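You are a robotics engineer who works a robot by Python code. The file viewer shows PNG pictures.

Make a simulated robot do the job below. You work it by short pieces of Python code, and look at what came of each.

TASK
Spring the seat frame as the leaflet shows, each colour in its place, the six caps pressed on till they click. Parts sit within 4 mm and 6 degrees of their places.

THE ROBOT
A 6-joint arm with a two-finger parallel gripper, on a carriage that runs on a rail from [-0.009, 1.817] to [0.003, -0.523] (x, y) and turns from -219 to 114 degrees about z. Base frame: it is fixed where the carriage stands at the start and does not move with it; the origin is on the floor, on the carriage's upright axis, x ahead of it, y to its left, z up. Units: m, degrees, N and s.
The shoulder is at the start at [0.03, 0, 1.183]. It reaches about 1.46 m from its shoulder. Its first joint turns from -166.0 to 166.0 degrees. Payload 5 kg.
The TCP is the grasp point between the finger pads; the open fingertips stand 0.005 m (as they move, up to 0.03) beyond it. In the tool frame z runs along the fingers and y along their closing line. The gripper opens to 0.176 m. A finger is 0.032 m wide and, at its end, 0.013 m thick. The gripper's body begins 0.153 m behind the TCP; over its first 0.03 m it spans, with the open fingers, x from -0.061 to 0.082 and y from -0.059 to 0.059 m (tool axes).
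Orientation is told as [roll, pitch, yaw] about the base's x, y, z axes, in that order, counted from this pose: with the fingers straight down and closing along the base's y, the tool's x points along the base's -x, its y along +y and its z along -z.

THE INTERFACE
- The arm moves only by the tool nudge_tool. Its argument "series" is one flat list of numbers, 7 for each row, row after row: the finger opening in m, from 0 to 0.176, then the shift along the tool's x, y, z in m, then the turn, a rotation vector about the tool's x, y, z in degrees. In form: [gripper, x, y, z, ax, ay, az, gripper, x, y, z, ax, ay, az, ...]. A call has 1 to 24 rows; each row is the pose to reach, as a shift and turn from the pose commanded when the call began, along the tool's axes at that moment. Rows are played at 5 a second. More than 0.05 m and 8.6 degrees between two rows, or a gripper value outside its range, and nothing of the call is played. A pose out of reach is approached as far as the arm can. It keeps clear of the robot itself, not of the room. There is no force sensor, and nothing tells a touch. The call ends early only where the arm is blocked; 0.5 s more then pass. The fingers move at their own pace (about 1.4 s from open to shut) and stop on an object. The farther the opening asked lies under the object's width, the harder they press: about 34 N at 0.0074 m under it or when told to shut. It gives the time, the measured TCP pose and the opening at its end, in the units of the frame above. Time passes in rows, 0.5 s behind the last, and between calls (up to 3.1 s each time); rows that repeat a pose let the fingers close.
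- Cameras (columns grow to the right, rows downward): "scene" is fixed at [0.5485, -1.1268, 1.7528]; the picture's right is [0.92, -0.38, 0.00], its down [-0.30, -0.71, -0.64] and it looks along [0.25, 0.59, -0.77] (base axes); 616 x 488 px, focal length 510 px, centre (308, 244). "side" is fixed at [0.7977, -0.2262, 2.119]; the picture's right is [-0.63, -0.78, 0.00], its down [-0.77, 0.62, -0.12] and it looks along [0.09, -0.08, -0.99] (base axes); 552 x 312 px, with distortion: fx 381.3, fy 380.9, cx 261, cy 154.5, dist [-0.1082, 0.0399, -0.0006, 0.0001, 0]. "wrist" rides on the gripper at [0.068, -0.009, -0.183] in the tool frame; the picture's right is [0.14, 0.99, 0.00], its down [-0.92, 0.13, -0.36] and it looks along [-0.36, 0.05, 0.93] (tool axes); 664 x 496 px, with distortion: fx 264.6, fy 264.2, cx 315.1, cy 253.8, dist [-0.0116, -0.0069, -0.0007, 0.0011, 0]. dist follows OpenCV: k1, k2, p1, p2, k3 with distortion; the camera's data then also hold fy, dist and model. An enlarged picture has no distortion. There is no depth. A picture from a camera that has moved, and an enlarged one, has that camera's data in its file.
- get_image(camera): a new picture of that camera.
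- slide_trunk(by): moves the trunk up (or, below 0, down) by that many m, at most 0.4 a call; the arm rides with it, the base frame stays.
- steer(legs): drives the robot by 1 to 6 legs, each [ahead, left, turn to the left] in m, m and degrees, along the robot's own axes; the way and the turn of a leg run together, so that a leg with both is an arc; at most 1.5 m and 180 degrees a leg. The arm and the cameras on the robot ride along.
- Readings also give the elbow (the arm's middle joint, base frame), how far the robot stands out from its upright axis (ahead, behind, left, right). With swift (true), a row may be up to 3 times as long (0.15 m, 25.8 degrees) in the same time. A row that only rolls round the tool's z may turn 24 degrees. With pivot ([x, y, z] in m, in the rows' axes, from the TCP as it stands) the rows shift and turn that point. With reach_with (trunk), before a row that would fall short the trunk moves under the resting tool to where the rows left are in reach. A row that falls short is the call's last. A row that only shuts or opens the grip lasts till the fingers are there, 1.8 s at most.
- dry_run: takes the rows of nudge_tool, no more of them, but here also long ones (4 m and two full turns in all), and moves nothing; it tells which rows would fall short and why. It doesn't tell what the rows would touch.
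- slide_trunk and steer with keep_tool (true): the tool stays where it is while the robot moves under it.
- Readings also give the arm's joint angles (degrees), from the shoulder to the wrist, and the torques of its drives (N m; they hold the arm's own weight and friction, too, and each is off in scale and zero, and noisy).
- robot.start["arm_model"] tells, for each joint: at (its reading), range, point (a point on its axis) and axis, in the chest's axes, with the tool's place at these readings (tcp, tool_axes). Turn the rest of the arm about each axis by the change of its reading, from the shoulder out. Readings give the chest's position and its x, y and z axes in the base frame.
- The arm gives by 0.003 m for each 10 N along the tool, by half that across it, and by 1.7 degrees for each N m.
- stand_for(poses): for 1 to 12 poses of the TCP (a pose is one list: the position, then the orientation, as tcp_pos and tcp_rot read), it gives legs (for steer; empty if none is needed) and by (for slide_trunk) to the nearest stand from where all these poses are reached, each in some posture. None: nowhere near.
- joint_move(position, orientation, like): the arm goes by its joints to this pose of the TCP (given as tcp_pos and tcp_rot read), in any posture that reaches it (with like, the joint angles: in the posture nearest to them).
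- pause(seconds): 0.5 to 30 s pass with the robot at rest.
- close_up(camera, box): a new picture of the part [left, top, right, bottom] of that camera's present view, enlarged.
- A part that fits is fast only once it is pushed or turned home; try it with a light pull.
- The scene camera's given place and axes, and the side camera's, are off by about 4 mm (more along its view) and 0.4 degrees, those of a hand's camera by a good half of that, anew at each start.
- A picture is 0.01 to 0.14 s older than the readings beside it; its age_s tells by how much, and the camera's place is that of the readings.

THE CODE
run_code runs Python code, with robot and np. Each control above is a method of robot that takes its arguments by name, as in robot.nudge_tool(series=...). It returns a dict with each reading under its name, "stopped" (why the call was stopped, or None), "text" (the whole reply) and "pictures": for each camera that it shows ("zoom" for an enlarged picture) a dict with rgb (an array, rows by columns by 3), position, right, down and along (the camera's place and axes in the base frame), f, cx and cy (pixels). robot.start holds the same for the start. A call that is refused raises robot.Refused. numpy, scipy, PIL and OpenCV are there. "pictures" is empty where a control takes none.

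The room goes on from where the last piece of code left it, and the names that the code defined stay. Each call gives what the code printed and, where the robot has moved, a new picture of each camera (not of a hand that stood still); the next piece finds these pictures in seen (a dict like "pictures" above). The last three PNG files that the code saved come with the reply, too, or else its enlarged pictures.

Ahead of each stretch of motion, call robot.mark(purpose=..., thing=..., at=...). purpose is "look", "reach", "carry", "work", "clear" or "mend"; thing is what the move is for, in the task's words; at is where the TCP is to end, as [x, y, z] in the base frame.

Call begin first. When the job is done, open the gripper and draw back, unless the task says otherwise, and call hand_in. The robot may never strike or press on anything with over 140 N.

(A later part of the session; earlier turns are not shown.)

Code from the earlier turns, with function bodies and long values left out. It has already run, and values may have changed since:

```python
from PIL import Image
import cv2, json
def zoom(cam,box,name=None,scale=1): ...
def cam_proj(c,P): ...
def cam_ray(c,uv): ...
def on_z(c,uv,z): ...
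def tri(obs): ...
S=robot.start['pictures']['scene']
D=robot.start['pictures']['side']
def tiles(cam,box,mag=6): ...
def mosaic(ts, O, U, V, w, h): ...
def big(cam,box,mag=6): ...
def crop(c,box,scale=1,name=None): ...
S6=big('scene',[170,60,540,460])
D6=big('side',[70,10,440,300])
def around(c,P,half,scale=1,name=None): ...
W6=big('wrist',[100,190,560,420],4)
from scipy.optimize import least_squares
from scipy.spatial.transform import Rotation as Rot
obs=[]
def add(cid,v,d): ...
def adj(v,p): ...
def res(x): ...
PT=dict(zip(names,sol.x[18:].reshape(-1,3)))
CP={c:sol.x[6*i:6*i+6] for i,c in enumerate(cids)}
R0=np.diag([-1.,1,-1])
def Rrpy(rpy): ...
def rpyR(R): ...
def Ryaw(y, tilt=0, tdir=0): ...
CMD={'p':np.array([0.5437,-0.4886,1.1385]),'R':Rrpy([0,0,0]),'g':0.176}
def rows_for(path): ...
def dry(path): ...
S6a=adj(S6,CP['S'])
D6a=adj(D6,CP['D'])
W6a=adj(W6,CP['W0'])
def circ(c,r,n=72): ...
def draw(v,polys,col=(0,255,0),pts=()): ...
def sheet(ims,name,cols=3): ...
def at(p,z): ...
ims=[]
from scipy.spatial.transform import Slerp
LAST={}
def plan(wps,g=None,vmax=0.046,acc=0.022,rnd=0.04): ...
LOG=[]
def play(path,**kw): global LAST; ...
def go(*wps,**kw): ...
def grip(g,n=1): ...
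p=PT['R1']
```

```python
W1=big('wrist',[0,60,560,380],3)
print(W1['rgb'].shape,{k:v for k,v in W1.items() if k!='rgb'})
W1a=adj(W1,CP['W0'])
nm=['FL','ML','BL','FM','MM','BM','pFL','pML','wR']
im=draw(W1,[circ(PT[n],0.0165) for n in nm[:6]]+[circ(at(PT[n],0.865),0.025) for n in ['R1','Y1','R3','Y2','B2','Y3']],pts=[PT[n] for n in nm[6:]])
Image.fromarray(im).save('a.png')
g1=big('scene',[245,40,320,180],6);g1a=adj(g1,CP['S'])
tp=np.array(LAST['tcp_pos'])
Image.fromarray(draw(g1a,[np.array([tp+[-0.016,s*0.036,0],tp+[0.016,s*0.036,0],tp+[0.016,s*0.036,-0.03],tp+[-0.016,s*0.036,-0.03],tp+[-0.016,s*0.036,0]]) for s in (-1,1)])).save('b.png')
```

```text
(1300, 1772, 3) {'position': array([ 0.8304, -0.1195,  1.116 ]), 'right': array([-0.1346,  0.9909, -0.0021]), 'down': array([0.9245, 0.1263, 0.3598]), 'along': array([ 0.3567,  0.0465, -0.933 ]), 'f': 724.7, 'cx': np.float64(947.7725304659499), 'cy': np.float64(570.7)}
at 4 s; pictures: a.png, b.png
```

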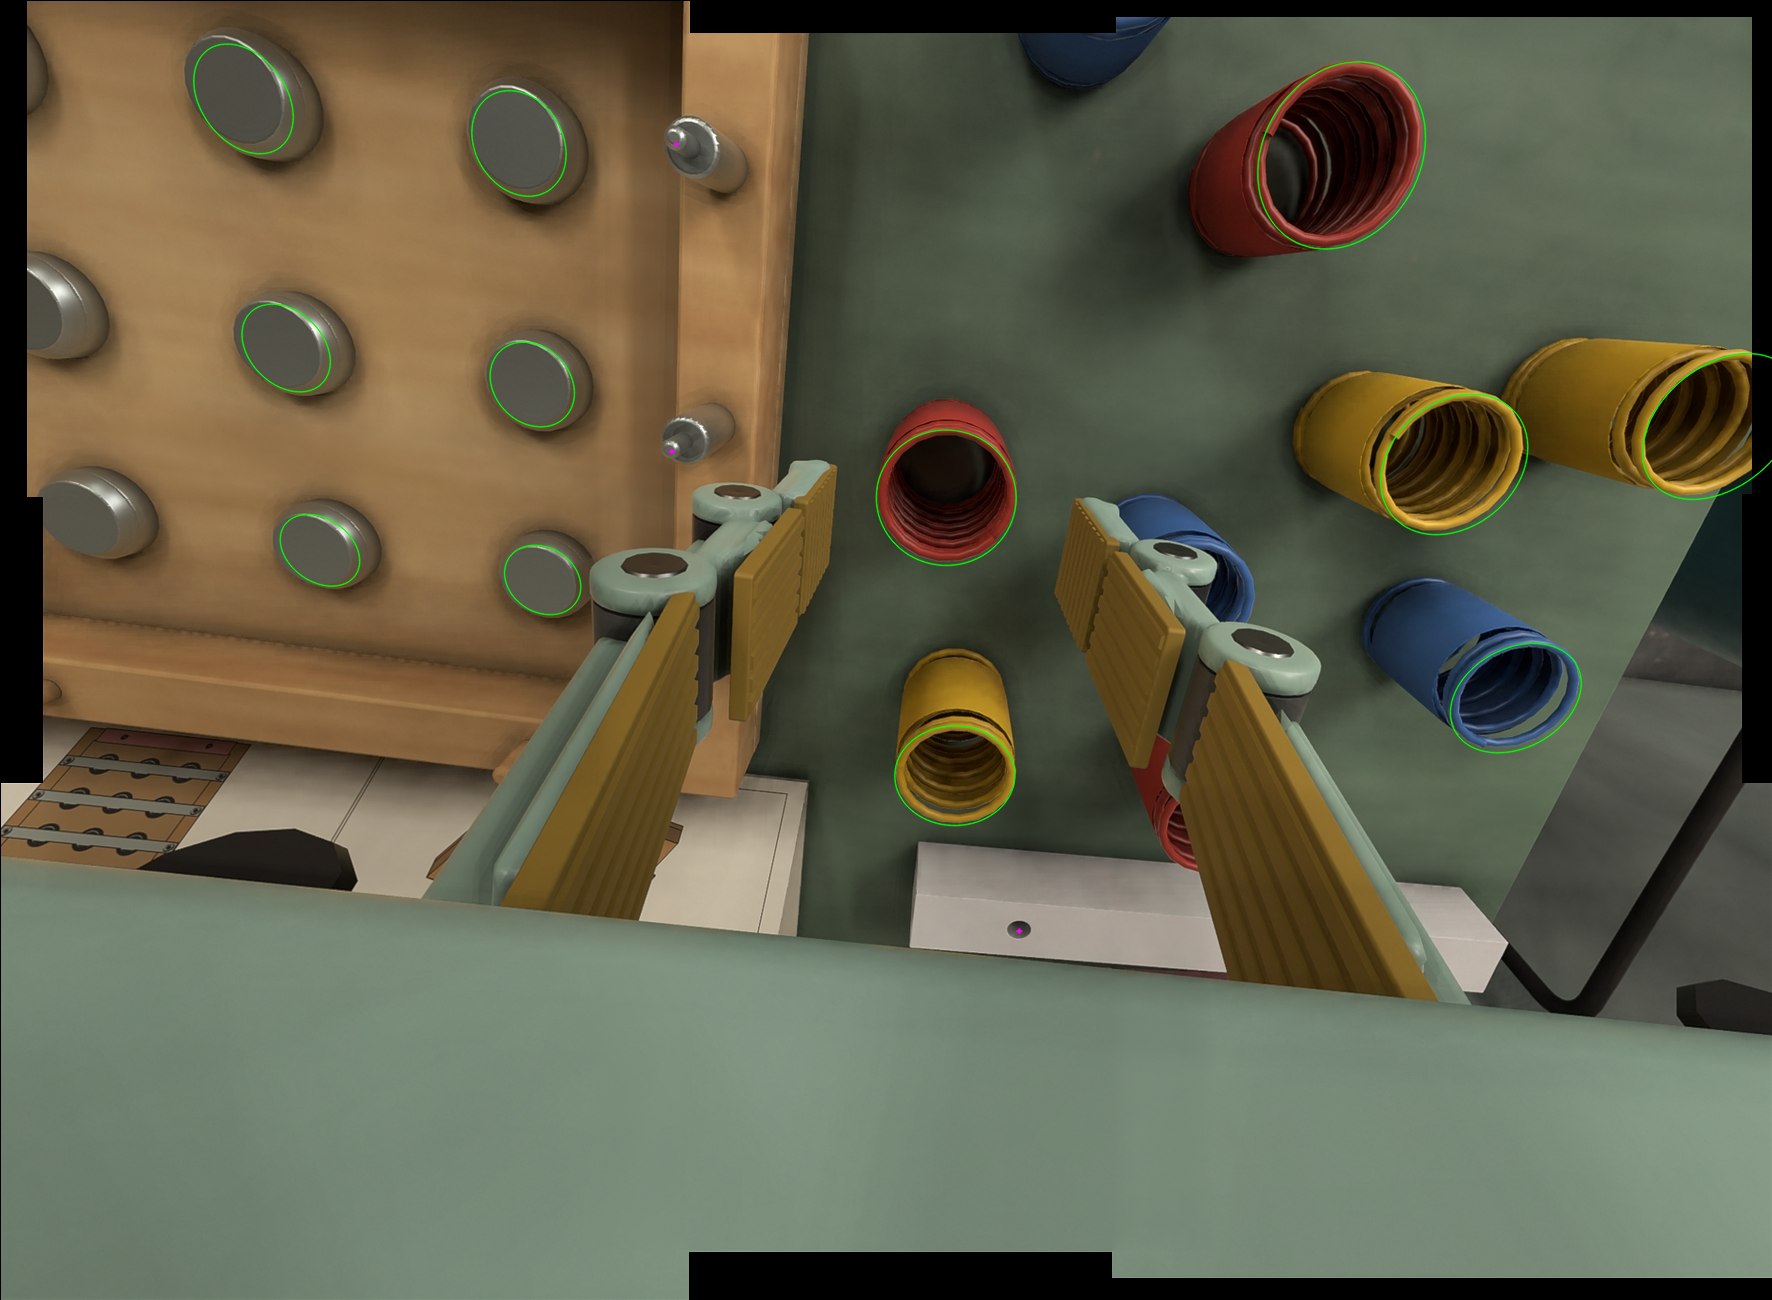

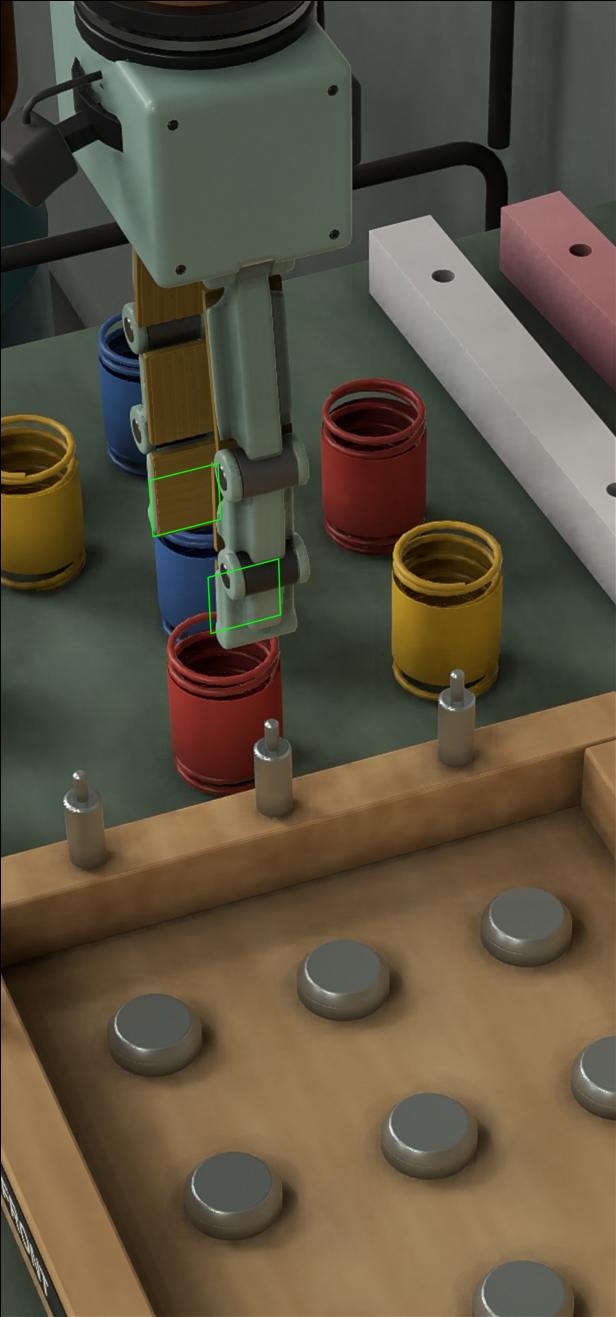

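```python
def toolpose(r): return np.array(r['tcp_pos']),Rrpy(r['tcp_rot'])
def rect(v,c,half,res=0.0001):
    n=int(2*half/res); g=(np.arange(n)-(n-1)/2)*res
    X,Y=np.meshgrid(-g,-g,indexing='ij')  # up=+x, left=+y
    P=np.stack([c[0]+X,c[1]+Y,np.full_like(X,c[2])],-1)
    uv=cam_proj(v,P.reshape(-1,3)).astype(np.float32).reshape(n,n,2)-0.5
    return cv2.remap(np.ascontiguousarray(v['rgb']),uv[...,0],uv[...,1],cv2.INTER_CUBIC),P
def fitcirc(xy,r=None):
    f=lambda q:np.hypot(xy[:,0]-q[0],xy[:,1]-q[1])-(q[2] if r is None else r)
    c=xy.mean(0);s=least_squares(f,[c[0],c[1],np.hypot(*(xy-c).T).mean()],loss='cauchy',f_scale=0.00015,x_scale=0.001)
    return s.x,np.median(np.abs(s.fun))
def blob(v,c,half,tol,seed_r,res=0.0001):
    im,P=rect(v,c,half,res);f=cv2.GaussianBlur(im.astype(np.float32),(0,0),2)
    n=im.shape[0];k=int(seed_r/res);m0=np.median(f[n//2-k:n//2+k,n//2-k:n//2+k].reshape(-1,3),0)
    m=(np.abs(f-m0).max(2)<tol).astype(np.uint8)
    m=cv2.morphologyEx(m,cv2.MORPH_OPEN,cv2.getStructuringElement(cv2.MORPH_ELLIPSE,(15,15)))
    nl,lab=cv2.connectedComponents(m);l=lab[n//2,n//2]
    if l==0: return None
    cs=max(cv2.findContours((lab==l).astype(np.uint8),cv2.RETR_EXTERNAL,cv2.CHAIN_APPROX_NONE)[0],key=len)[:,0]
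    q,e=fitcirc(P[cs[:,1],cs[:,0],:2])
    return np.array([q[0],q[1],c[2]]),q[2],e
STUDS=['BL','ML','FL','BM','MM','FM','BR','MR','FR']
for nm,v in [('S',S6a),('D',D6a),('W0',W6a),('W1',W1)]:
    for n in STUDS:
        if nm=='W1' and n in('FR','MR'): continue
        b=blob(v,PT[n],0.025,6,0.005)
        print(nm,n,np.round((b[0]-PT[n])*1000,2)[:2],round(b[1]*1000,2),round(b[2]*1000,2))
z=robot.close_up(camera='wrist',box=[250,195,390,300])['pictures']['zoom'];F1=z
Image.fromarray(z['rgb']).resize((1328,992),Image.BICUBIC).save('a.png')
p,R=toolpose(LAST);print(R.T@(W1['position']-p),R.T@W1['right'],R.T@W1['down'],R.T@W1['along'])
p,R=toolpose(robot.start);print(R.T@(W6['position']-p),R.T@W6['right'],R.T@W6['down'],R.T@W6['along'])
```

```text
S BL [1.51 2.67] 15.41 0.11
S ML [1.02 2.53] 15.36 0.1
S FL [0.39 2.59] 15.06 0.09
S BM [1.05 2.15] 15.43 0.1
S MM [0.7  1.85] 15.31 0.09
S FM [-0.18  1.86] 15.29 0.1
S BR [0.98 1.68] 15.39 0.09
S MR [0.48 1.53] 15.33 0.09
S FR [0.01 1.24] 15.31 0.1
D BL [1.15 0.29] 14.98 0.17
D ML [0.64 0.34] 14.91 0.16
D FL [0.16 0.5 ] 14.68 0.13
D BM [ 0.54 -0.03] 15.0 0.19
D MM [ 0.37 -0.3 ] 14.85 0.12
D FM [-0.5  -0.16] 14.78 0.12
D BR [ 0.6  -0.39] 14.97 0.18
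D MR [-0.02 -0.5 ] 15.01 0.16
D FR [-0.17 -0.64] 14.74 0.14
W0 BL [2.85 2.  ] 15.45 0.15
W0 ML [2.19 1.81] 15.44 0.09
W0 FL [1.61 1.85] 15.44 0.11
W0 BM [2.5  1.43] 15.51 0.17
W0 MM [2.17 1.17] 15.42 0.11
W0 FM [1.25 1.09] 15.36 0.09
W0 BR [2.81 0.7 ] 15.53 0.13
W0 MR [2.17 0.52] 15.45 0.08
W0 FR [1.44 0.27] 15.36 0.1
W1 BL [ 0.87 -1.9 ] 15.74 0.1
W1 ML [-0.33 -1.57] 15.55 0.11
W1 FL [-1.59 -1.19] 15.27 0.09
W1 BM [ 0.47 -3.4 ] 15.71 0.07
W1 MM [-0.72 -3.25] 15.59 0.09
W1 FM [-2.25 -2.86] 15.41 0.11
W1 BR [ 0.54 -5.25] 15.68 0.07
[ 0.0673 -0.0092 -0.1827] [0.1398 0.9902 0.0004] [-0.9238  0.1305 -0.36  ] [-0.3565  0.05    0.9329]
[ 0.0671 -0.0088 -0.1829] [ 0.1375  0.9905 -0.0007] [-0.9238  0.1279 -0.361 ] [-0.3574  0.0503  0.9326]
at 4 s; pictures: a.png
```

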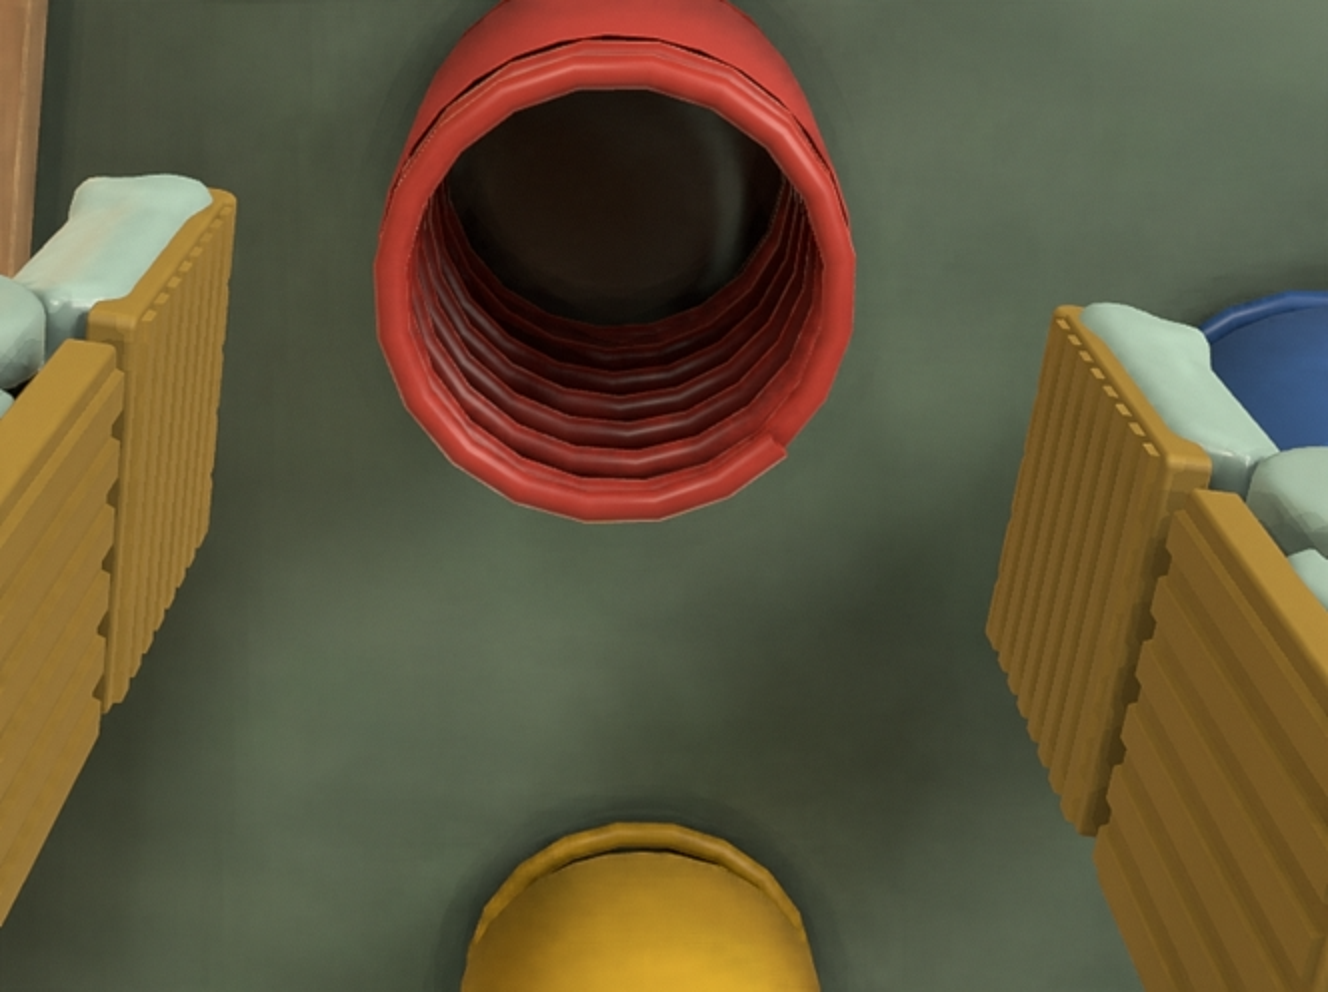

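```python
def ncoord(v,uv):
    d=cam_ray(v,uv)[0];return np.array([d@v['right'],d@v['down']])/(d@v['along'])
def camR(v):
    M=np.stack([v['right'],v['down'],v['along']],1);u,_,w=np.linalg.svd(M);return u@w
VIEWS={'S':(S['position'],camR(S)),'D':(D['position'],camR(D)),'W0':(W6['position'],camR(W6)),'W1':(W1['position'],camR(W1))}
TOOLS={'W0':toolpose(robot.start),'W1':toolpose(LAST)}
OBS={} # (view,name)->(n,sigma_rad)
def ob(vid,v,name,uv,sig): OBS[(vid,name)]=(ncoord(v,uv),sig)
for cid,v,n,uv in obs:
    if n in STUDS or n[0] in 'RBY': continue
    s=1.0 if n[0] in 'swk' and n[1] in '123LR' and n not in('w1','w2','w3','k1','k2') else 2.5
    ob(cid,v,n,uv,s/v['f'])
def obs_studs(vid,v,lst):
    for n in lst:
        b=blob(v,at(PT[n],0.8218),0.025,6,0.005)
        if b is None or abs(b[1]-0.0153)>0.0008 or b[2]>0.0003: print('skip',vid,n);continue
        ob(vid,v,n,cam_proj(v,b[0])[0],0.00012/np.linalg.norm(b[0]-v['position']))
obs_studs('S',S6a,STUDS);obs_studs('D',D6a,STUDS);obs_studs('W0',W6a,STUDS);obs_studs('W1',W1,STUDS[:7])
ob('W1',W1,'wR',(1018.7,928.8),1/W1['f'])
F1s=crop(F1,[0,0,664,496],2)
TOB=[(ncoord(F1s,uv),0.072,sx,sy,k) for uv,sx,sy,k in [((235,200),1,-1,0),((209,531),-1,-1,0),((1055,313),1,1,0),((986,634),-1,1,0)]]
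HE0=(np.array([0.0672,-0.009,-0.1828]),camR(dict(right=np.array([0.1387,0.9903,0]),down=np.array([-0.9238,0.1292,-0.3605]),along=np.array([-0.357,0.0502,0.9327]))))
rv=lambda w:Rot.from_rotvec(w).as_matrix()
GROUPS=[STUDS,['pFL','pML','pBL','pFR','pMR','pBR'],['s1n','s1f','s2n','s2f','s3n','s3f'],['c1','c2','c3','c4','c5','c6'],['wL','wR','kL','kR'],['dFL','dFR','dBL','dBR']]
CAL={}
def corr(pose,q): return pose[0]+pose[1]@q[:3],pose[1]@rv(q[3:6])
def BA(show=True):
    vids=list(VIEWS)
    nms=sorted({n for (v,n) in OBS if sum(k[1]==n for k in OBS)>1})
    ol=[(vids.index(v),nms.index(n),o[0],o[1]) for (v,n),o in OBS.items() if n in nms]
    vi=np.array([o[0] for o in ol]);pi=np.array([o[1] for o in ol]);nn=np.array([o[2] for o in ol]);sg=np.array([o[3] for o in ol])
    nv=len(vids)
    def poses(x):
        he=x[:6];out=[]
        for i,v in enumerate(vids):
            q=x[8+6*i:14+6*i]
            out.append(corr(VIEWS[v],q) if v in('S','D') else corr(corr(VIEWS[v],q),he))
        return out
    def f(x):
        P=x[8+6*nv:].reshape(-1,3);ps=poses(x)
        C=np.array([p[0] for p in ps])[vi];Rm=np.array([p[1] for p in ps])[vi]
        d=np.einsum('nij,ni->nj',Rm,P[pi]-C)
        r=[((d[:,:2]/d[:,2:]-nn)/sg[:,None]).ravel(),x[:3]/0.0025,x[3:6]/np.radians(0.25)]
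        for i,v in enumerate(vids):
            q=x[8+6*i:14+6*i]
            r+=[q[:3]/np.array([0.004,0.004,0.006]),q[3:]/np.radians(0.35)] if v in('S','D') else [q[:3]/0.0004,q[3:]/np.radians(0.08)]
        hp,hR=corr(HE0,x[:6])
        for n,g,sx,sy,k in TOB:
            d=hR.T@(np.array([sx*x[6],sy*g/2,x[7]])-hp);r.append((d[:2]/d[2]-n)/(0.0003/0.22))
        for grp in GROUPS:
            z=P[[nms.index(n) for n in grp if n in nms],2];r.append((z-z.mean())/0.0001)
        return np.concatenate(r)
    x0=np.concatenate([np.zeros(6),[0.015,0.029],np.zeros(6*nv)]+[PT[n] for n in nms])
    s=least_squares(f,x0,loss='soft_l1',x_scale=0.001);x=s.x
    for n,p in zip(nms,x[8+6*nv:].reshape(-1,3)): PT[n]=p
    CAL.update(he=x[:6],S=x[8:14],D=x[14:20],poses=dict(zip(vids,poses(x))))
    if show:
        print('he',x[:3]*1000,np.degrees(x[3:6]),'w,zt',x[6:8],'rms',np.std(s.fun))
        for i,v in enumerate(vids):
            q=x[8+6*i:14+6*i];rr=s.fun[:2*len(vi)].reshape(-1,2)[vi==i]
            print(v,np.round(q[:3]*1000,1),np.round(np.degrees(q[3:]),2),'rms',np.round(rr.std(),2),len(rr))
    return s
def fix(v,kind,vid=None):
    o=dict(v)
    p,R=CAL['poses'][vid] if vid else corr((v['position'],camR(v)),CAL['he' if kind=='W' else kind])
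    o['position']=p;o['right'],o['down'],o['along']=R.T
    return o
s=BA()
for n in STUDS+['pFL','pML','pBL','pFR','pMR','pBR','dFL','dFR','dBL','dBR','wL','wR','kL','kR','s1n','s1f','bFR','w4b','cFR']: print(n,PT[n])
```

```text
he [-1.8423 -0.9378 -1.5386] [ 0.0328  0.2324 -0.1067] w,zt [0.0154 0.0287] rms 0.34710459530240173
S [-1.8  0.8  3.2] [0.01 0.07 0.14] rms 0.24 46
D [-0.7  2.3  1.3] [ 0.1  -0.13 -0.14] rms 0.3 45
W0 [ 0. -0. -0.] [-0.07 -0.03 -0.04] rms 0.56 22
W1 [-0.   0.1  0. ] [0.06 0.07 0.02] rms 0.26 8
BL [ 0.9701 -0.281   0.824 ]
ML [ 0.8852 -0.2798  0.824 ]
FL [ 0.8002 -0.2786  0.824 ]
BM [ 0.9688 -0.3759  0.824 ]
MM [ 0.8839 -0.3748  0.824 ]
FM [ 0.7989 -0.3736  0.824 ]
BR [ 0.9676 -0.4708  0.824 ]
MR [ 0.8826 -0.4697  0.824 ]
FR [ 0.7978 -0.4686  0.824 ]
pFL [ 0.801  -0.1989  0.8932]
pML [ 0.8856 -0.2001  0.8932]
pBL [ 0.9703 -0.2011  0.8932]
pFR [ 0.7964 -0.5482  0.8932]
pMR [ 0.8812 -0.5495  0.8932]
pBR [ 0.9662 -0.5507  0.8932]
dFL [ 0.7299 -0.2724  0.8669]
dFR [ 0.7274 -0.4719  0.8669]
dBL [ 1.0394 -0.2763  0.8669]
dBR [ 1.0369 -0.4758  0.8669]
wL [1.1214 0.1572 0.8351]
wR [ 1.1271 -0.0426  0.8351]
kL [1.1976 0.1509 0.8351]
kR [ 1.2127 -0.0485  0.8351]
s1n [ 0.7731 -0.6496  0.8103]
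s1f [ 1.1222 -0.6242  0.8103]
bFR [ 0.7124 -0.5616  0.7994]
w4b [ 1.1113 -0.0979  0.7981]
cFR [ 0.713  -0.562   0.8456]
at 4 s; pictures: none, as the robot has not moved
```

```python
from scipy.ndimage import map_coordinates,gaussian_filter
S6a=fix(S6,'S');D6a=fix(D6,'D');W6a=fix(W6,'W','W0');W1a=fix(W1,'W','W1')
ZT=0.7995
def cscore(rgb,col):
    f=rgb.astype(np.float32)+4;s=f.sum(2)
    r,g,b=f[...,0]/s,f[...,1]/s,f[...,2]/s
    if col=='R': return (r-g-0.17)*5
    if col=='B': return (b-r-0.13)*5
    if col=='Y': return np.minimum((r-b-0.2)*5,(g-b-0.12)*6)
def edge_pts(v,sc,P,N,rng):
    """P 3D pts on outline, N outward 3D dirs. returns uv of the zero crossings (inside>0)"""
    out=[]
    t=np.linspace(-rng,rng,81)
    for p,n in zip(P,N):
        uv=cam_proj(v,p+t[:,None]*n)
        if uv.min()<1 or uv[:,0].max()>sc.shape[1]-2 or uv[:,1].max()>sc.shape[0]-2: continue
        s=map_coordinates(sc,[uv[:,1]-0.5,uv[:,0]-0.5],order=1)
        if s[0]<=0 or s[-1]>=0: continue
        mid=0.5*(np.median(s[:20])+np.median(s[-20:]))
        k=np.where((s[:-1]>mid)&(s[1:]<=mid))[0]
        if len(k)!=1: continue
        k=k[0];a=(s[k]-mid)/(s[k]-s[k+1]);out.append(uv[k]*(1-a)+uv[k+1]*a)
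    return np.array(out).reshape(-1,2)
def side_pts(v,c,r,zs):
    d=np.array(c[:2])-v['position'][:2];L=np.linalg.norm(d);d/=L;n=np.array([-d[1],d[0]])
    a=np.arcsin(min(r/L,0.99));P=[];N=[]
    for s in(-1,1):
        m=s*n*np.cos(a)-d*np.sin(a)
        for z in zs: P.append([*(c[:2]+r*m),z]);N.append([*m,0])
    return np.array(P),np.array(N)
def fit_cyl(views,scs,c,r,zs,rng=0.005):
    c=np.array(c[:2],float)
    for it in range(3):
        rays=[]
        for v,sc in zip(views,scs):
            uv=edge_pts(v,sc,*side_pts(v,c,r,zs),rng if it==0 else rng*0.6)
            if len(uv): rays+=[(v['position'],d) for d in cam_ray(v,uv)]
        C=np.array([q[0][:2] for q in rays]);Dd=np.array([q[1][:2] for q in rays]);Dd/=np.linalg.norm(Dd,axis=1,keepdims=True)
        f=lambda q:np.abs((q[0]-C[:,0])*Dd[:,1]-(q[1]-C[:,1])*Dd[:,0])-q[2]
        s=least_squares(f,[*c,r],loss='cauchy',f_scale=0.0002,x_scale=0.001);c=s.x[:2];r=s.x[2]
    return c,r,len(rays),np.median(np.abs(s.fun))
SP={}
vs=[S6a,D6a,W6a,W1a]
SC={col:[cscore(v['rgb'],col) for v in vs] for col in 'RBY'}
for n in ['R1','R2','R3','B1','B2','B3','Y1','Y2','Y3']:
    c,r,k,e=fit_cyl(vs,SC[n[0]],PT[n][:2]+[-0.0025,-0.0005],0.025,np.linspace(0.815,0.85,12))
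    SP[n]=c;print(n,c,round(r*1000,2),k,round(e*1000,2),np.round((c-PT[n][:2])*1000,1))
ims=[]
for n in ['R1','B1','R2','Y2']:
    for v,hs in [(S6a,1),(W1a,1.2)]:
        c=around(v,at(SP[n],0.835),110*hs,1.8/hs);ims.append(draw(c,[circ(at(SP[n],0.868),0.025),circ(at(SP[n],ZT+0.002),0.025)]))
sheet(ims,'a.png',4)
```

```text
R1 [ 0.8963 -0.1119] 25.63 93 0.09 [-3.3 -0.7]
R2 [1.0261 0.0236] 25.61 75 0.07 [-3.3 -0.8]
R3 [ 0.7746 -0.008 ] 25.54 72 0.09 [-2.6 -1.5]
B1 [ 0.9252 -0.0157] 25.65 84 0.11 [-3.2 -0.8]
B2 [0.9469 0.1241] 25.61 72 0.09 [-3.4  0. ]
B3 [ 0.7269 -0.085 ] 25.54 54 0.05 [-2.5 -1.2]
Y1 [ 1.0145 -0.0917] 25.92 91 0.1 [-2.9 -0. ]
Y2 [0.8607 0.063 ] 25.99 71 0.08 [-3.  -0.8]
Y3 [0.8351 0.1461] 25.59 68 0.08 [-3.5 -3.2]
at 4 s; pictures: a.png
```

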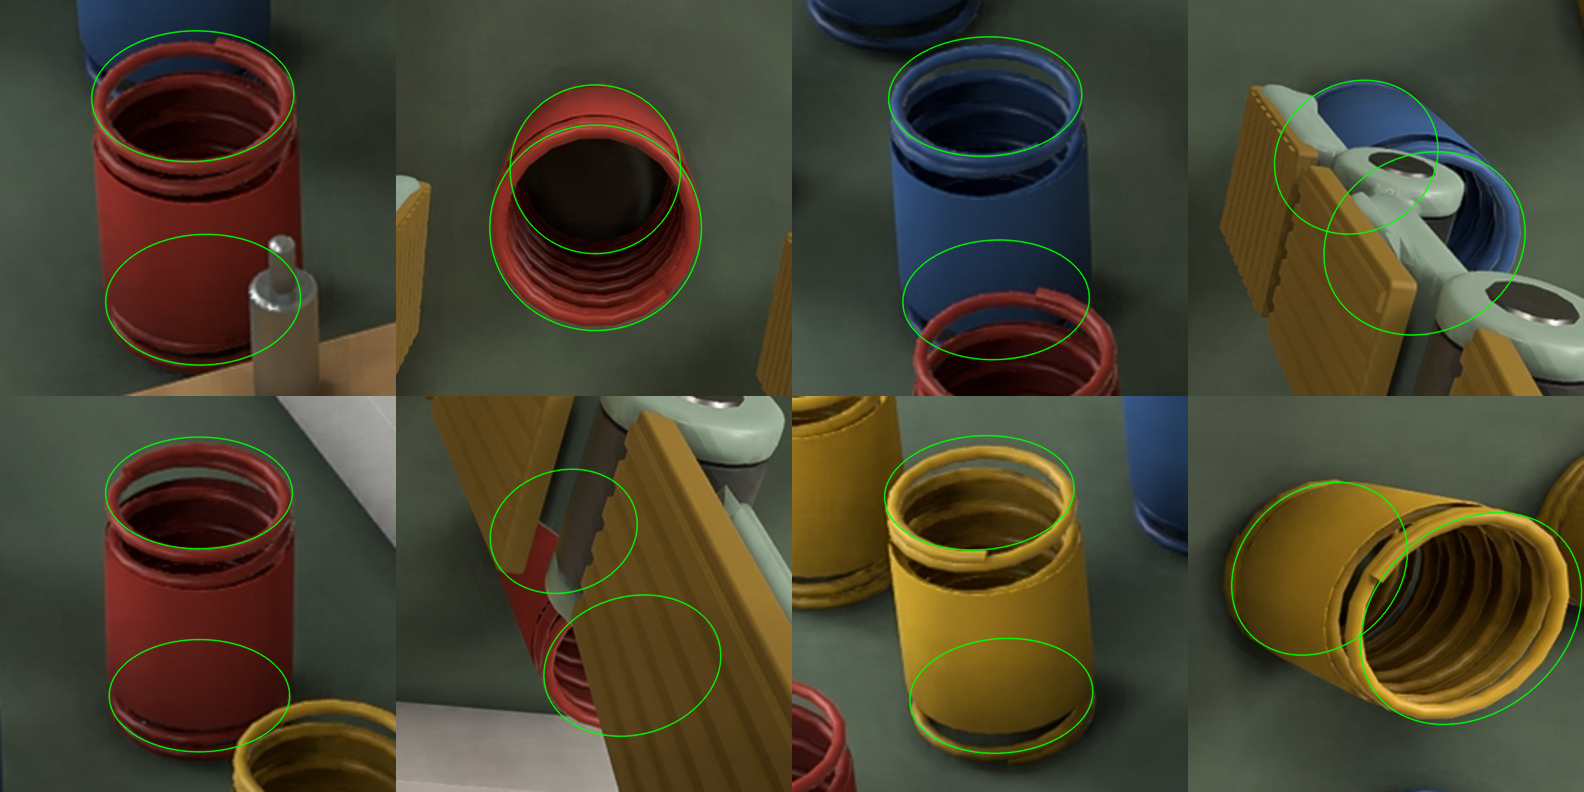

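```python
def bias(): return np.array(LAST['tcp_pos'])-CMD['p']
B=bias()
tgt=at(SP['R1'],0.864)
path=plan([dict(p=tgt-B,v=0.025)])
path+=[(path[-1][0],path[-1][1],0.072),(path[-1][0],path[-1][1],0.044)]
play(path)
z=robot.close_up(camera='wrist',box=[230,170,410,305])['pictures']['zoom']
g1=fix(big('scene',[250,110,320,180],6),'S')
sheet([z['rgb'],g1['rgb']],'a.png',2)
```

```text
n=6 t=6.1 tcp=[0.8988, -0.1117, 0.8662] err_mm=[0.6 0.4 0.5] rot_err=[-0.  -0.1 -0.3] gap=0.0501 tq=[7.95, -71.45, 3.49, -14.62, -0.28, 0.12, 0.29]
at 6 s; pictures: scene, wrist, side, a.png
```

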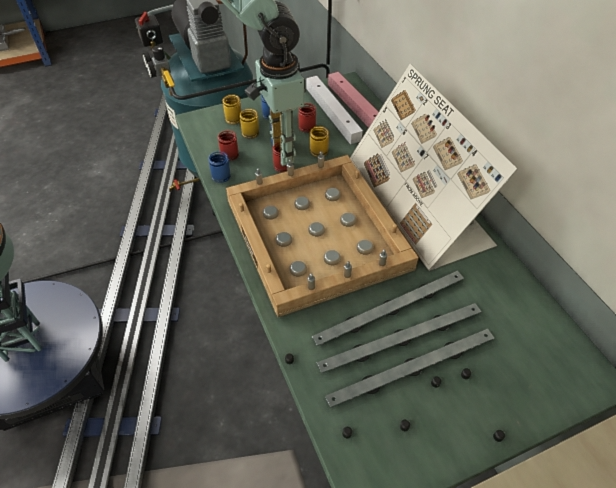

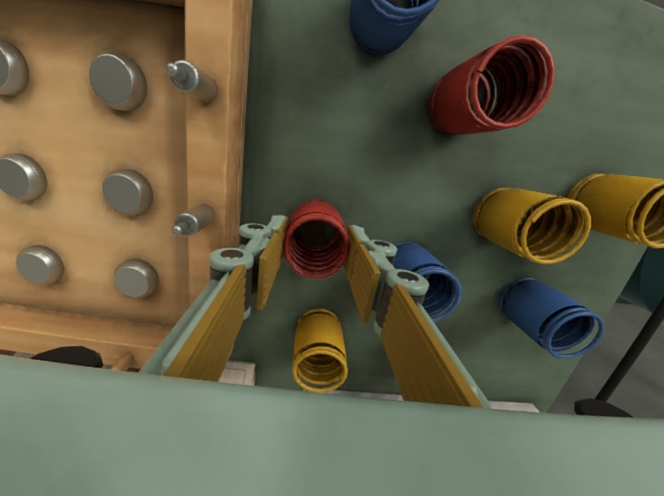

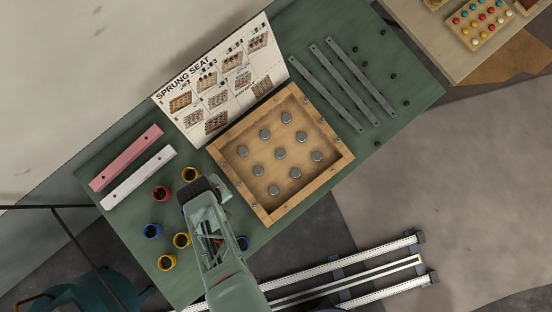

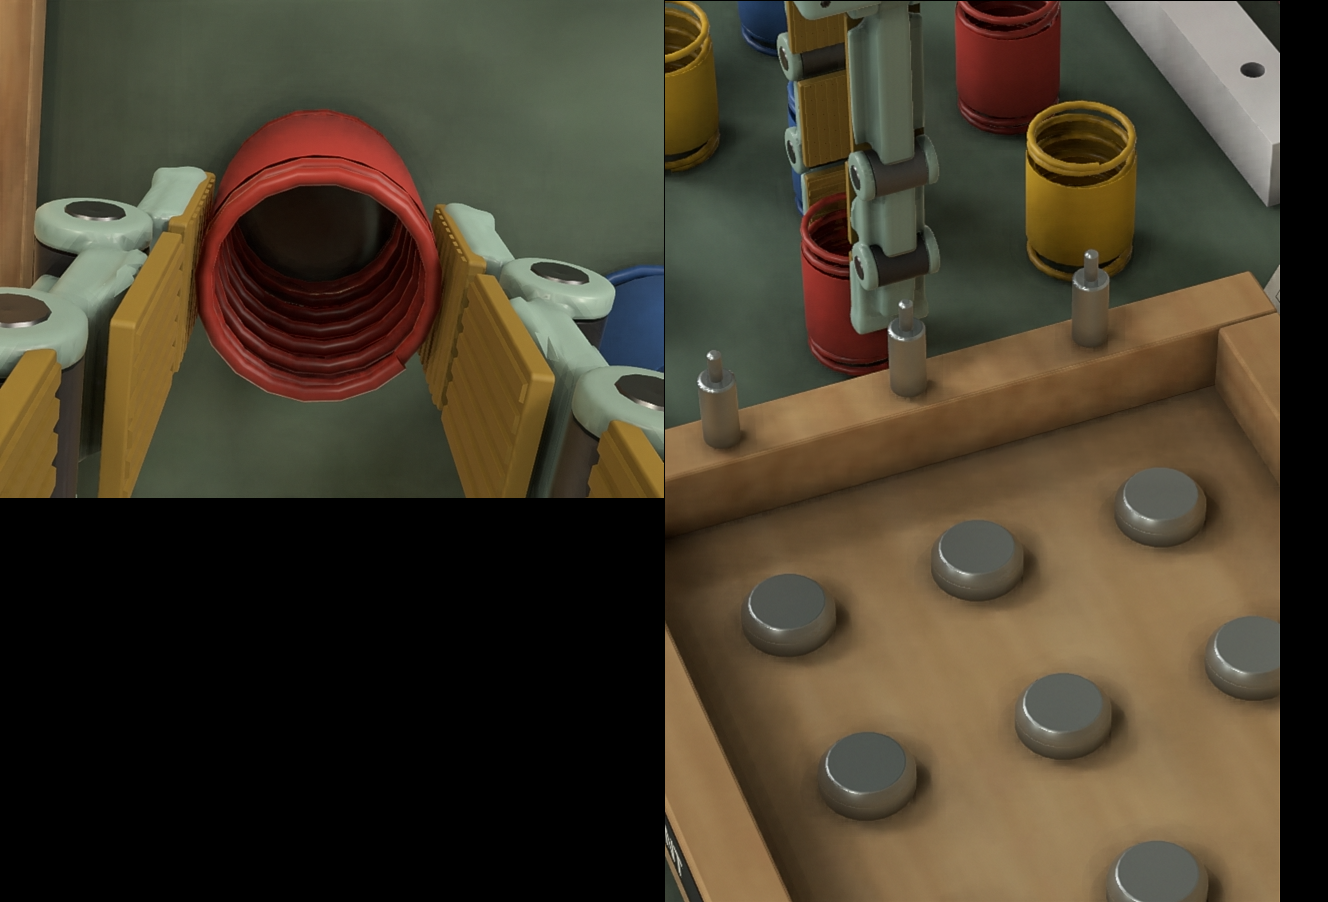

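```python
ZS=0.824
def wz(P,half_px=40):
    """wrist zoom round a world point"""
    w=robot.get_image(camera='wrist')['pictures']['wrist'] if not hasattr(wz,'w') or wz.t!=LAST['time_s'] else wz.w
    wz.w=w;wz.t=LAST['time_s']
    wf=fix(w,'W')
    if (np.array(P)-wf['position'])@wf['along']<0.05: return None
    u,v=cam_proj(wf,P)[0]
    if not(15<u<649 and 15<v<481): return None
    hx=max(half_px,55.4);hy=hx*496/664
    l=np.clip(u-hx,0,664-2*hx);t=np.clip(v-hy,0,496-2*hy)
    return robot.close_up(camera='wrist',box=[l,t,l+2*hx,t+2*hy])['pictures']['zoom']
def snap(vid,studs,quiet=False):
    k=0
    for n in studs:
        z=wz(PT[n],60)
        if z is None: continue
        if vid not in VIEWS: VIEWS[vid]=(z['position'],camR(z));TOOLS[vid]=toolpose(LAST)
        zf=fix(z,'W')
        try: b=blob(zf,PT[n],0.025,6,0.005)
        except Exception: b=None
        if b is None or abs(b[1]-0.0153)>0.0006 or b[2]>0.0002 or np.linalg.norm(b[0]-PT[n])>0.005: continue
        ob(vid,z,n,cam_proj(zf,b[0])[0],0.00012/np.linalg.norm(b[0]-z['position']));k+=1
        if not quiet: print(n,np.round((b[0]-PT[n])*1000,2)[:2],end='; ')
    print('studs',k)
def tool_from_cam(pose):
    hp,hR=corr(HE0,CAL['he']);R=pose[1]@hR.T;return pose[0]-R@hp,R
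snap('W2',STUDS)
s=BA()
for v in ['W0','W1','W2']:
    p,R=tool_from_cam(CAL['poses'][v]);print(v,p,rpyR(R),TOOLS[v][0],rpyR(TOOLS[v][1]))
print(CMD['p'],SP['R1'],PT['BR'],PT['MM'])
```

```text
BL [1.45 0.04]; ML [ 1.3  -0.06]; FL [1.14 0.11]; BM [ 1.62 -0.45]; studs 4
he [-1.961  -0.8859 -1.4073] [ 0.0585  0.2606 -0.0747] w,zt [0.0154 0.0288] rms 0.36276331465974265
S [-1.7  1.   2.8] [0.02 0.08 0.15] rms 0.24 46
D [-0.8  1.9  0.7] [ 0.1  -0.15 -0.12] rms 0.3 45
W0 [ 0.   0.  -0.1] [-0.11 -0.05 -0.06] rms 0.57 22
W1 [0.1 0.4 0.1] [0.01 0.05 0.  ] rms 0.35 8
W2 [-0.2 -0.3 -0. ] [0.07 0.02 0.04] rms 0.33 4
W0 [ 0.5437 -0.4885  1.1383] [-0.0178 -0.1375 -0.0356] [ 0.5432 -0.4886  1.138 ] [0. 0. 0.]
W1 [ 0.8978 -0.1109  0.9332] [-0.0837  0.047  -0.22  ] [ 0.8977 -0.111   0.9333] [-0.1  0.  -0.3]
W2 [ 0.899  -0.1113  0.8663] [ 0.056  -0.136  -0.2348] [ 0.8988 -0.1117  0.8662] [ 0.  -0.1 -0.3]
[ 0.8982 -0.1121  0.8657] [ 0.8963 -0.1119] [ 0.9682 -0.4709  0.8237] [ 0.8844 -0.3747  0.8237]
at 6 s; pictures: 157_zoom.png, 158_zoom.png, 159_zoom.png
```

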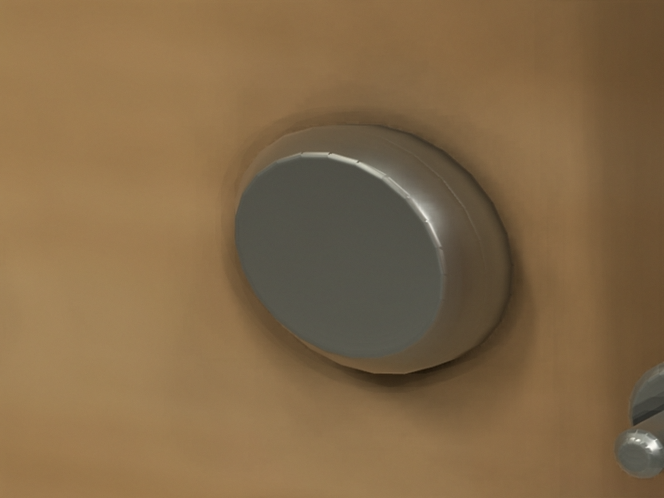

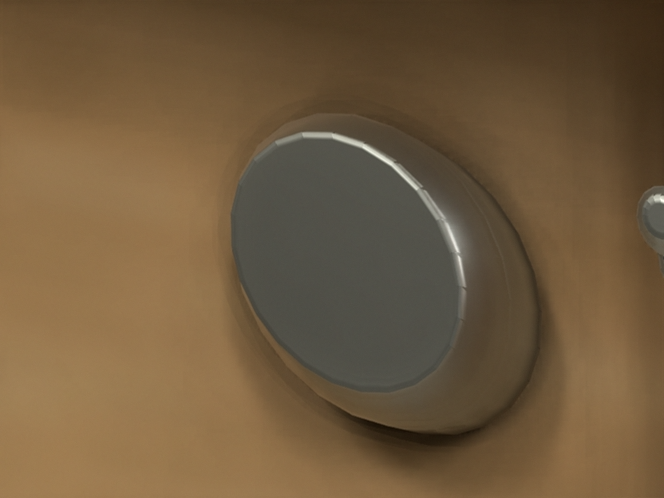

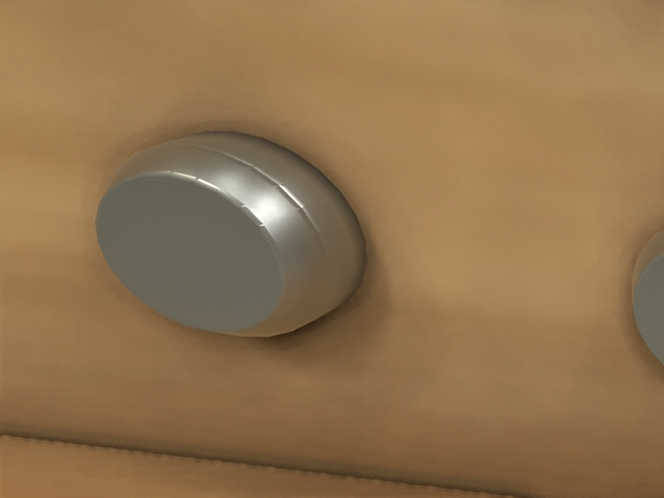

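```python
def blank(): Image.new('RGB',(8,8)).save('z.png')
for n in SP: SP[n]=SP[n]+[0.0005,0]
off=np.array([0.0022,0,0])
st=PT['BR']
robot.mark(purpose='carry',thing='red spring to the back right stud',at=list(at(st+off,0.879)))
go(at(CMD['p'],0.995),at(st+off,0.995),dict(p=at(st+off,0.907),v=0.03))
def sz(P,half=30,cam='scene'):
    c=S if cam=='scene' else D
    u,v=cam_proj(fix(c,'S' if cam=='scene' else 'D'),P)[0]
    W,H=(616,488) if cam=='scene' else (552,312)
    hx=max(half,W/12+0.1);hy=hx*H/W
    l=np.clip(u-hx,0,W-2*hx);t=np.clip(v-hy,0,H-2*hy)
    return robot.close_up(camera=cam,box=[l,t,l+2*hx,t+2*hy])['pictures']['zoom']
def show_spring(st,zb,name='a.png'):
    a=fix(sz(at(st,0.85)),'S');b=fix(wz(at(st,0.85),70),'W')
    ims=[draw(v,[circ(at(st,zb),0.0255),circ(at(st,zb+0.066),0.025),circ(st,0.0153)]) for v in(a,b)]
    sheet(ims,name,2);return a,b
snap('W3',STUDS);s=BA()
p,R=tool_from_cam(CAL['poses']['W3']);print(p,rpyR(R))
a,b=show_spring(PT['BR'],LAST['tcp_pos'][2]-0.066)
```

```text
n=16 t=9.8 tcp=[0.9672, -0.4703, 0.9085] err_mm=[-3.2  0.6  1.5] rot_err=[-0.  -0.1 -0.3] gap=0.0501 tq=[8.05, -82.5, 3.66, -19.85, -0.19, 0.21, 0.16]
BL [-0.28  0.74]; FL [-1.7  0.7]; BM [-0.1   0.15]; MM [-0.89  0.3 ]; MR [-0.54 -0.42]; studs 5
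he [-1.8574 -1.1944 -1.1206] [ 0.0079  0.2345 -0.0747] w,zt [0.0154 0.0291] rms 0.4536116681984556
S [-1.5  0.7  1.8] [-0.02  0.08  0.14] rms 0.25 46
D [-0.2  2.6  0.2] [ 0.14 -0.17 -0.13] rms 0.33 45
W0 [ 0.  -0.  -0.2] [-0.08 -0.06 -0.06] rms 0.59 22
W1 [ 0.   0.5 -0.1] [ 0.03  0.07 -0.02] rms 0.34 8
W2 [-0.2 -0.2 -0.1] [0.09 0.04 0.  ] rms 0.4 4
W3 [ 0.2 -0.1  1.6] [-0.04 -0.02  0.08] rms 0.7 5
[ 0.969  -0.4709  0.9062] [ 0.0669 -0.2524 -0.3189]
at 10 s; pictures: scene, wrist, side, a.png
```

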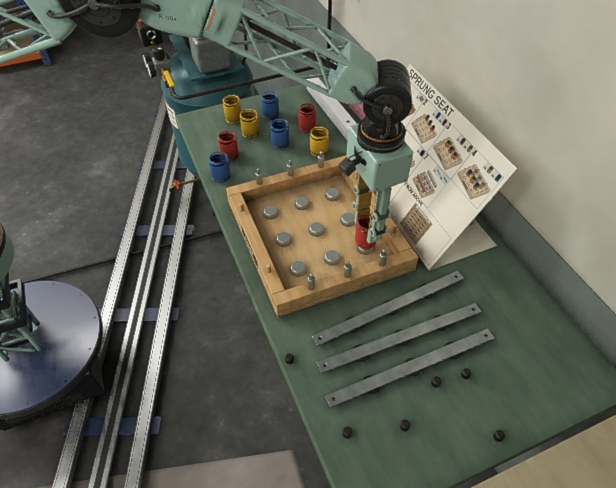

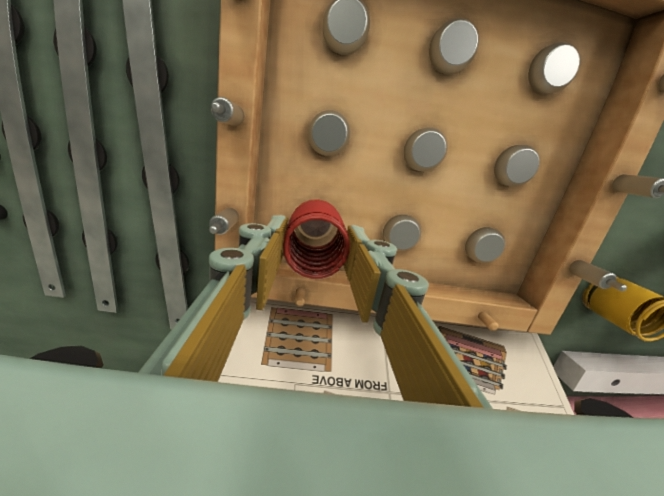

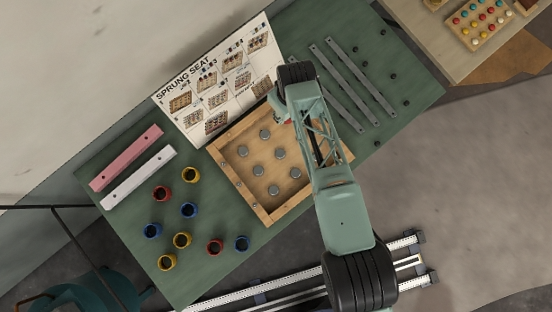

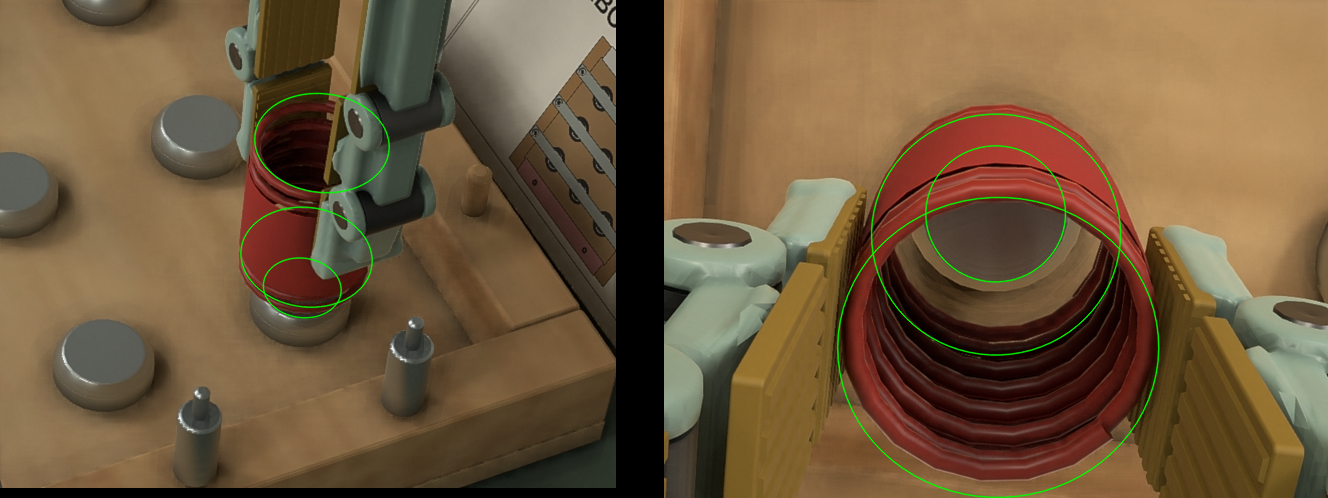

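```python
r=robot.get_image(camera='wrist');print(r['text']);w=r['pictures']['wrist'];print(w['position'],VIEWS['W3'][0],w['age_s'],seen['wrist']['position'])
for k in [k for k in OBS if k[0]=='W3']: del OBS[k]
del VIEWS['W3']; wz.t=None
snap('W3',STUDS);s=BA()
p,R=tool_from_cam(CAL['poses']['W3']);print(p,rpyR(R))
a,b=show_spring(PT['BR'],p[2]-0.068)
```

```text
taken
[ 0.9005 -0.48    1.0902] [ 0.9005 -0.48    1.0902] 0.078 [ 0.9005 -0.48    1.0902]
BL [-0.42  0.84]; BM [-0.32  0.36]; MM [-0.95  0.4 ]; MR [-0.76 -0.16]; FR [-1.38 -0.19]; studs 5
he [-1.8894 -1.1168 -1.2556] [ 0.0148  0.2421 -0.0698] w,zt [0.0154 0.029 ] rms 0.4253525192666221
S [-1.8  0.8  2.3] [0.   0.09 0.16] rms 0.25 46
D [-0.7  2.3  0.5] [ 0.12 -0.15 -0.11] rms 0.34 45
W0 [ 0.   0.  -0.2] [-0.08 -0.05 -0.05] rms 0.57 22
W1 [ 0.   0.5 -0.1] [ 0.03  0.05 -0.  ] rms 0.36 8
W2 [-0.3 -0.2 -0.1] [0.08 0.02 0.02] rms 0.36 4
W3 [ 0.1 -0.1  1.4] [-0.04  0.01  0.02] rms 0.54 5
[ 0.969  -0.4709  0.9063] [ 0.0699 -0.2455 -0.2584]
at 10 s; pictures: a.png
```

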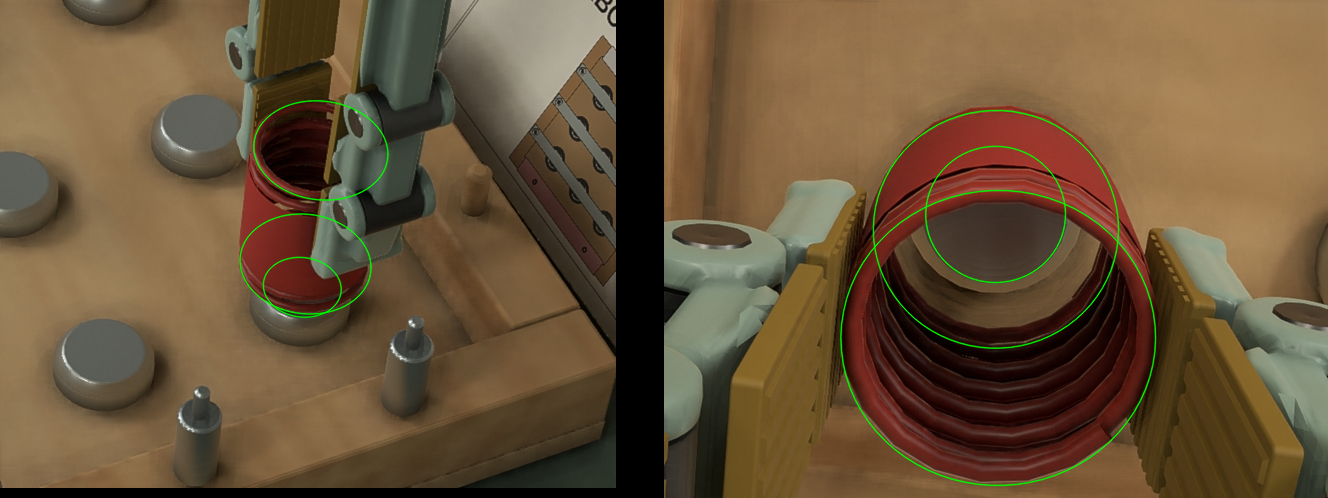

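```python
go(dict(p=[CMD['p'][0]+0.0007,CMD['p'][1],0.878],v=0.012))
wz.t=None
snap('W4',STUDS);s=BA(False)
p,R=tool_from_cam(CAL['poses']['W4']);print(p,rpyR(R),tool_from_cam(corr(VIEWS['W4'],CAL['he']))[0])
a,b=show_spring(PT['BR'],0.812)
```

```text
n=3 t=10.6 tcp=[0.9709, -0.4709, 0.8789] err_mm=[-0.2 -0.   0.9] rot_err=[ 0.1 -0.  -0.2] gap=0.0501 tq=[8.57, -80.73, 3.6, -19.9, -0.28, 0.04, 0.28]
BL [0.11 0.37]; BM [0.09 0.29]; MR [-0.03  0.01]; studs 3
[ 0.9703 -0.4707  0.8803] [ 0.0857 -0.1255 -0.2799] [ 0.9704 -0.4706  0.8805]
at 11 s; pictures: scene, wrist, side, a.png
```

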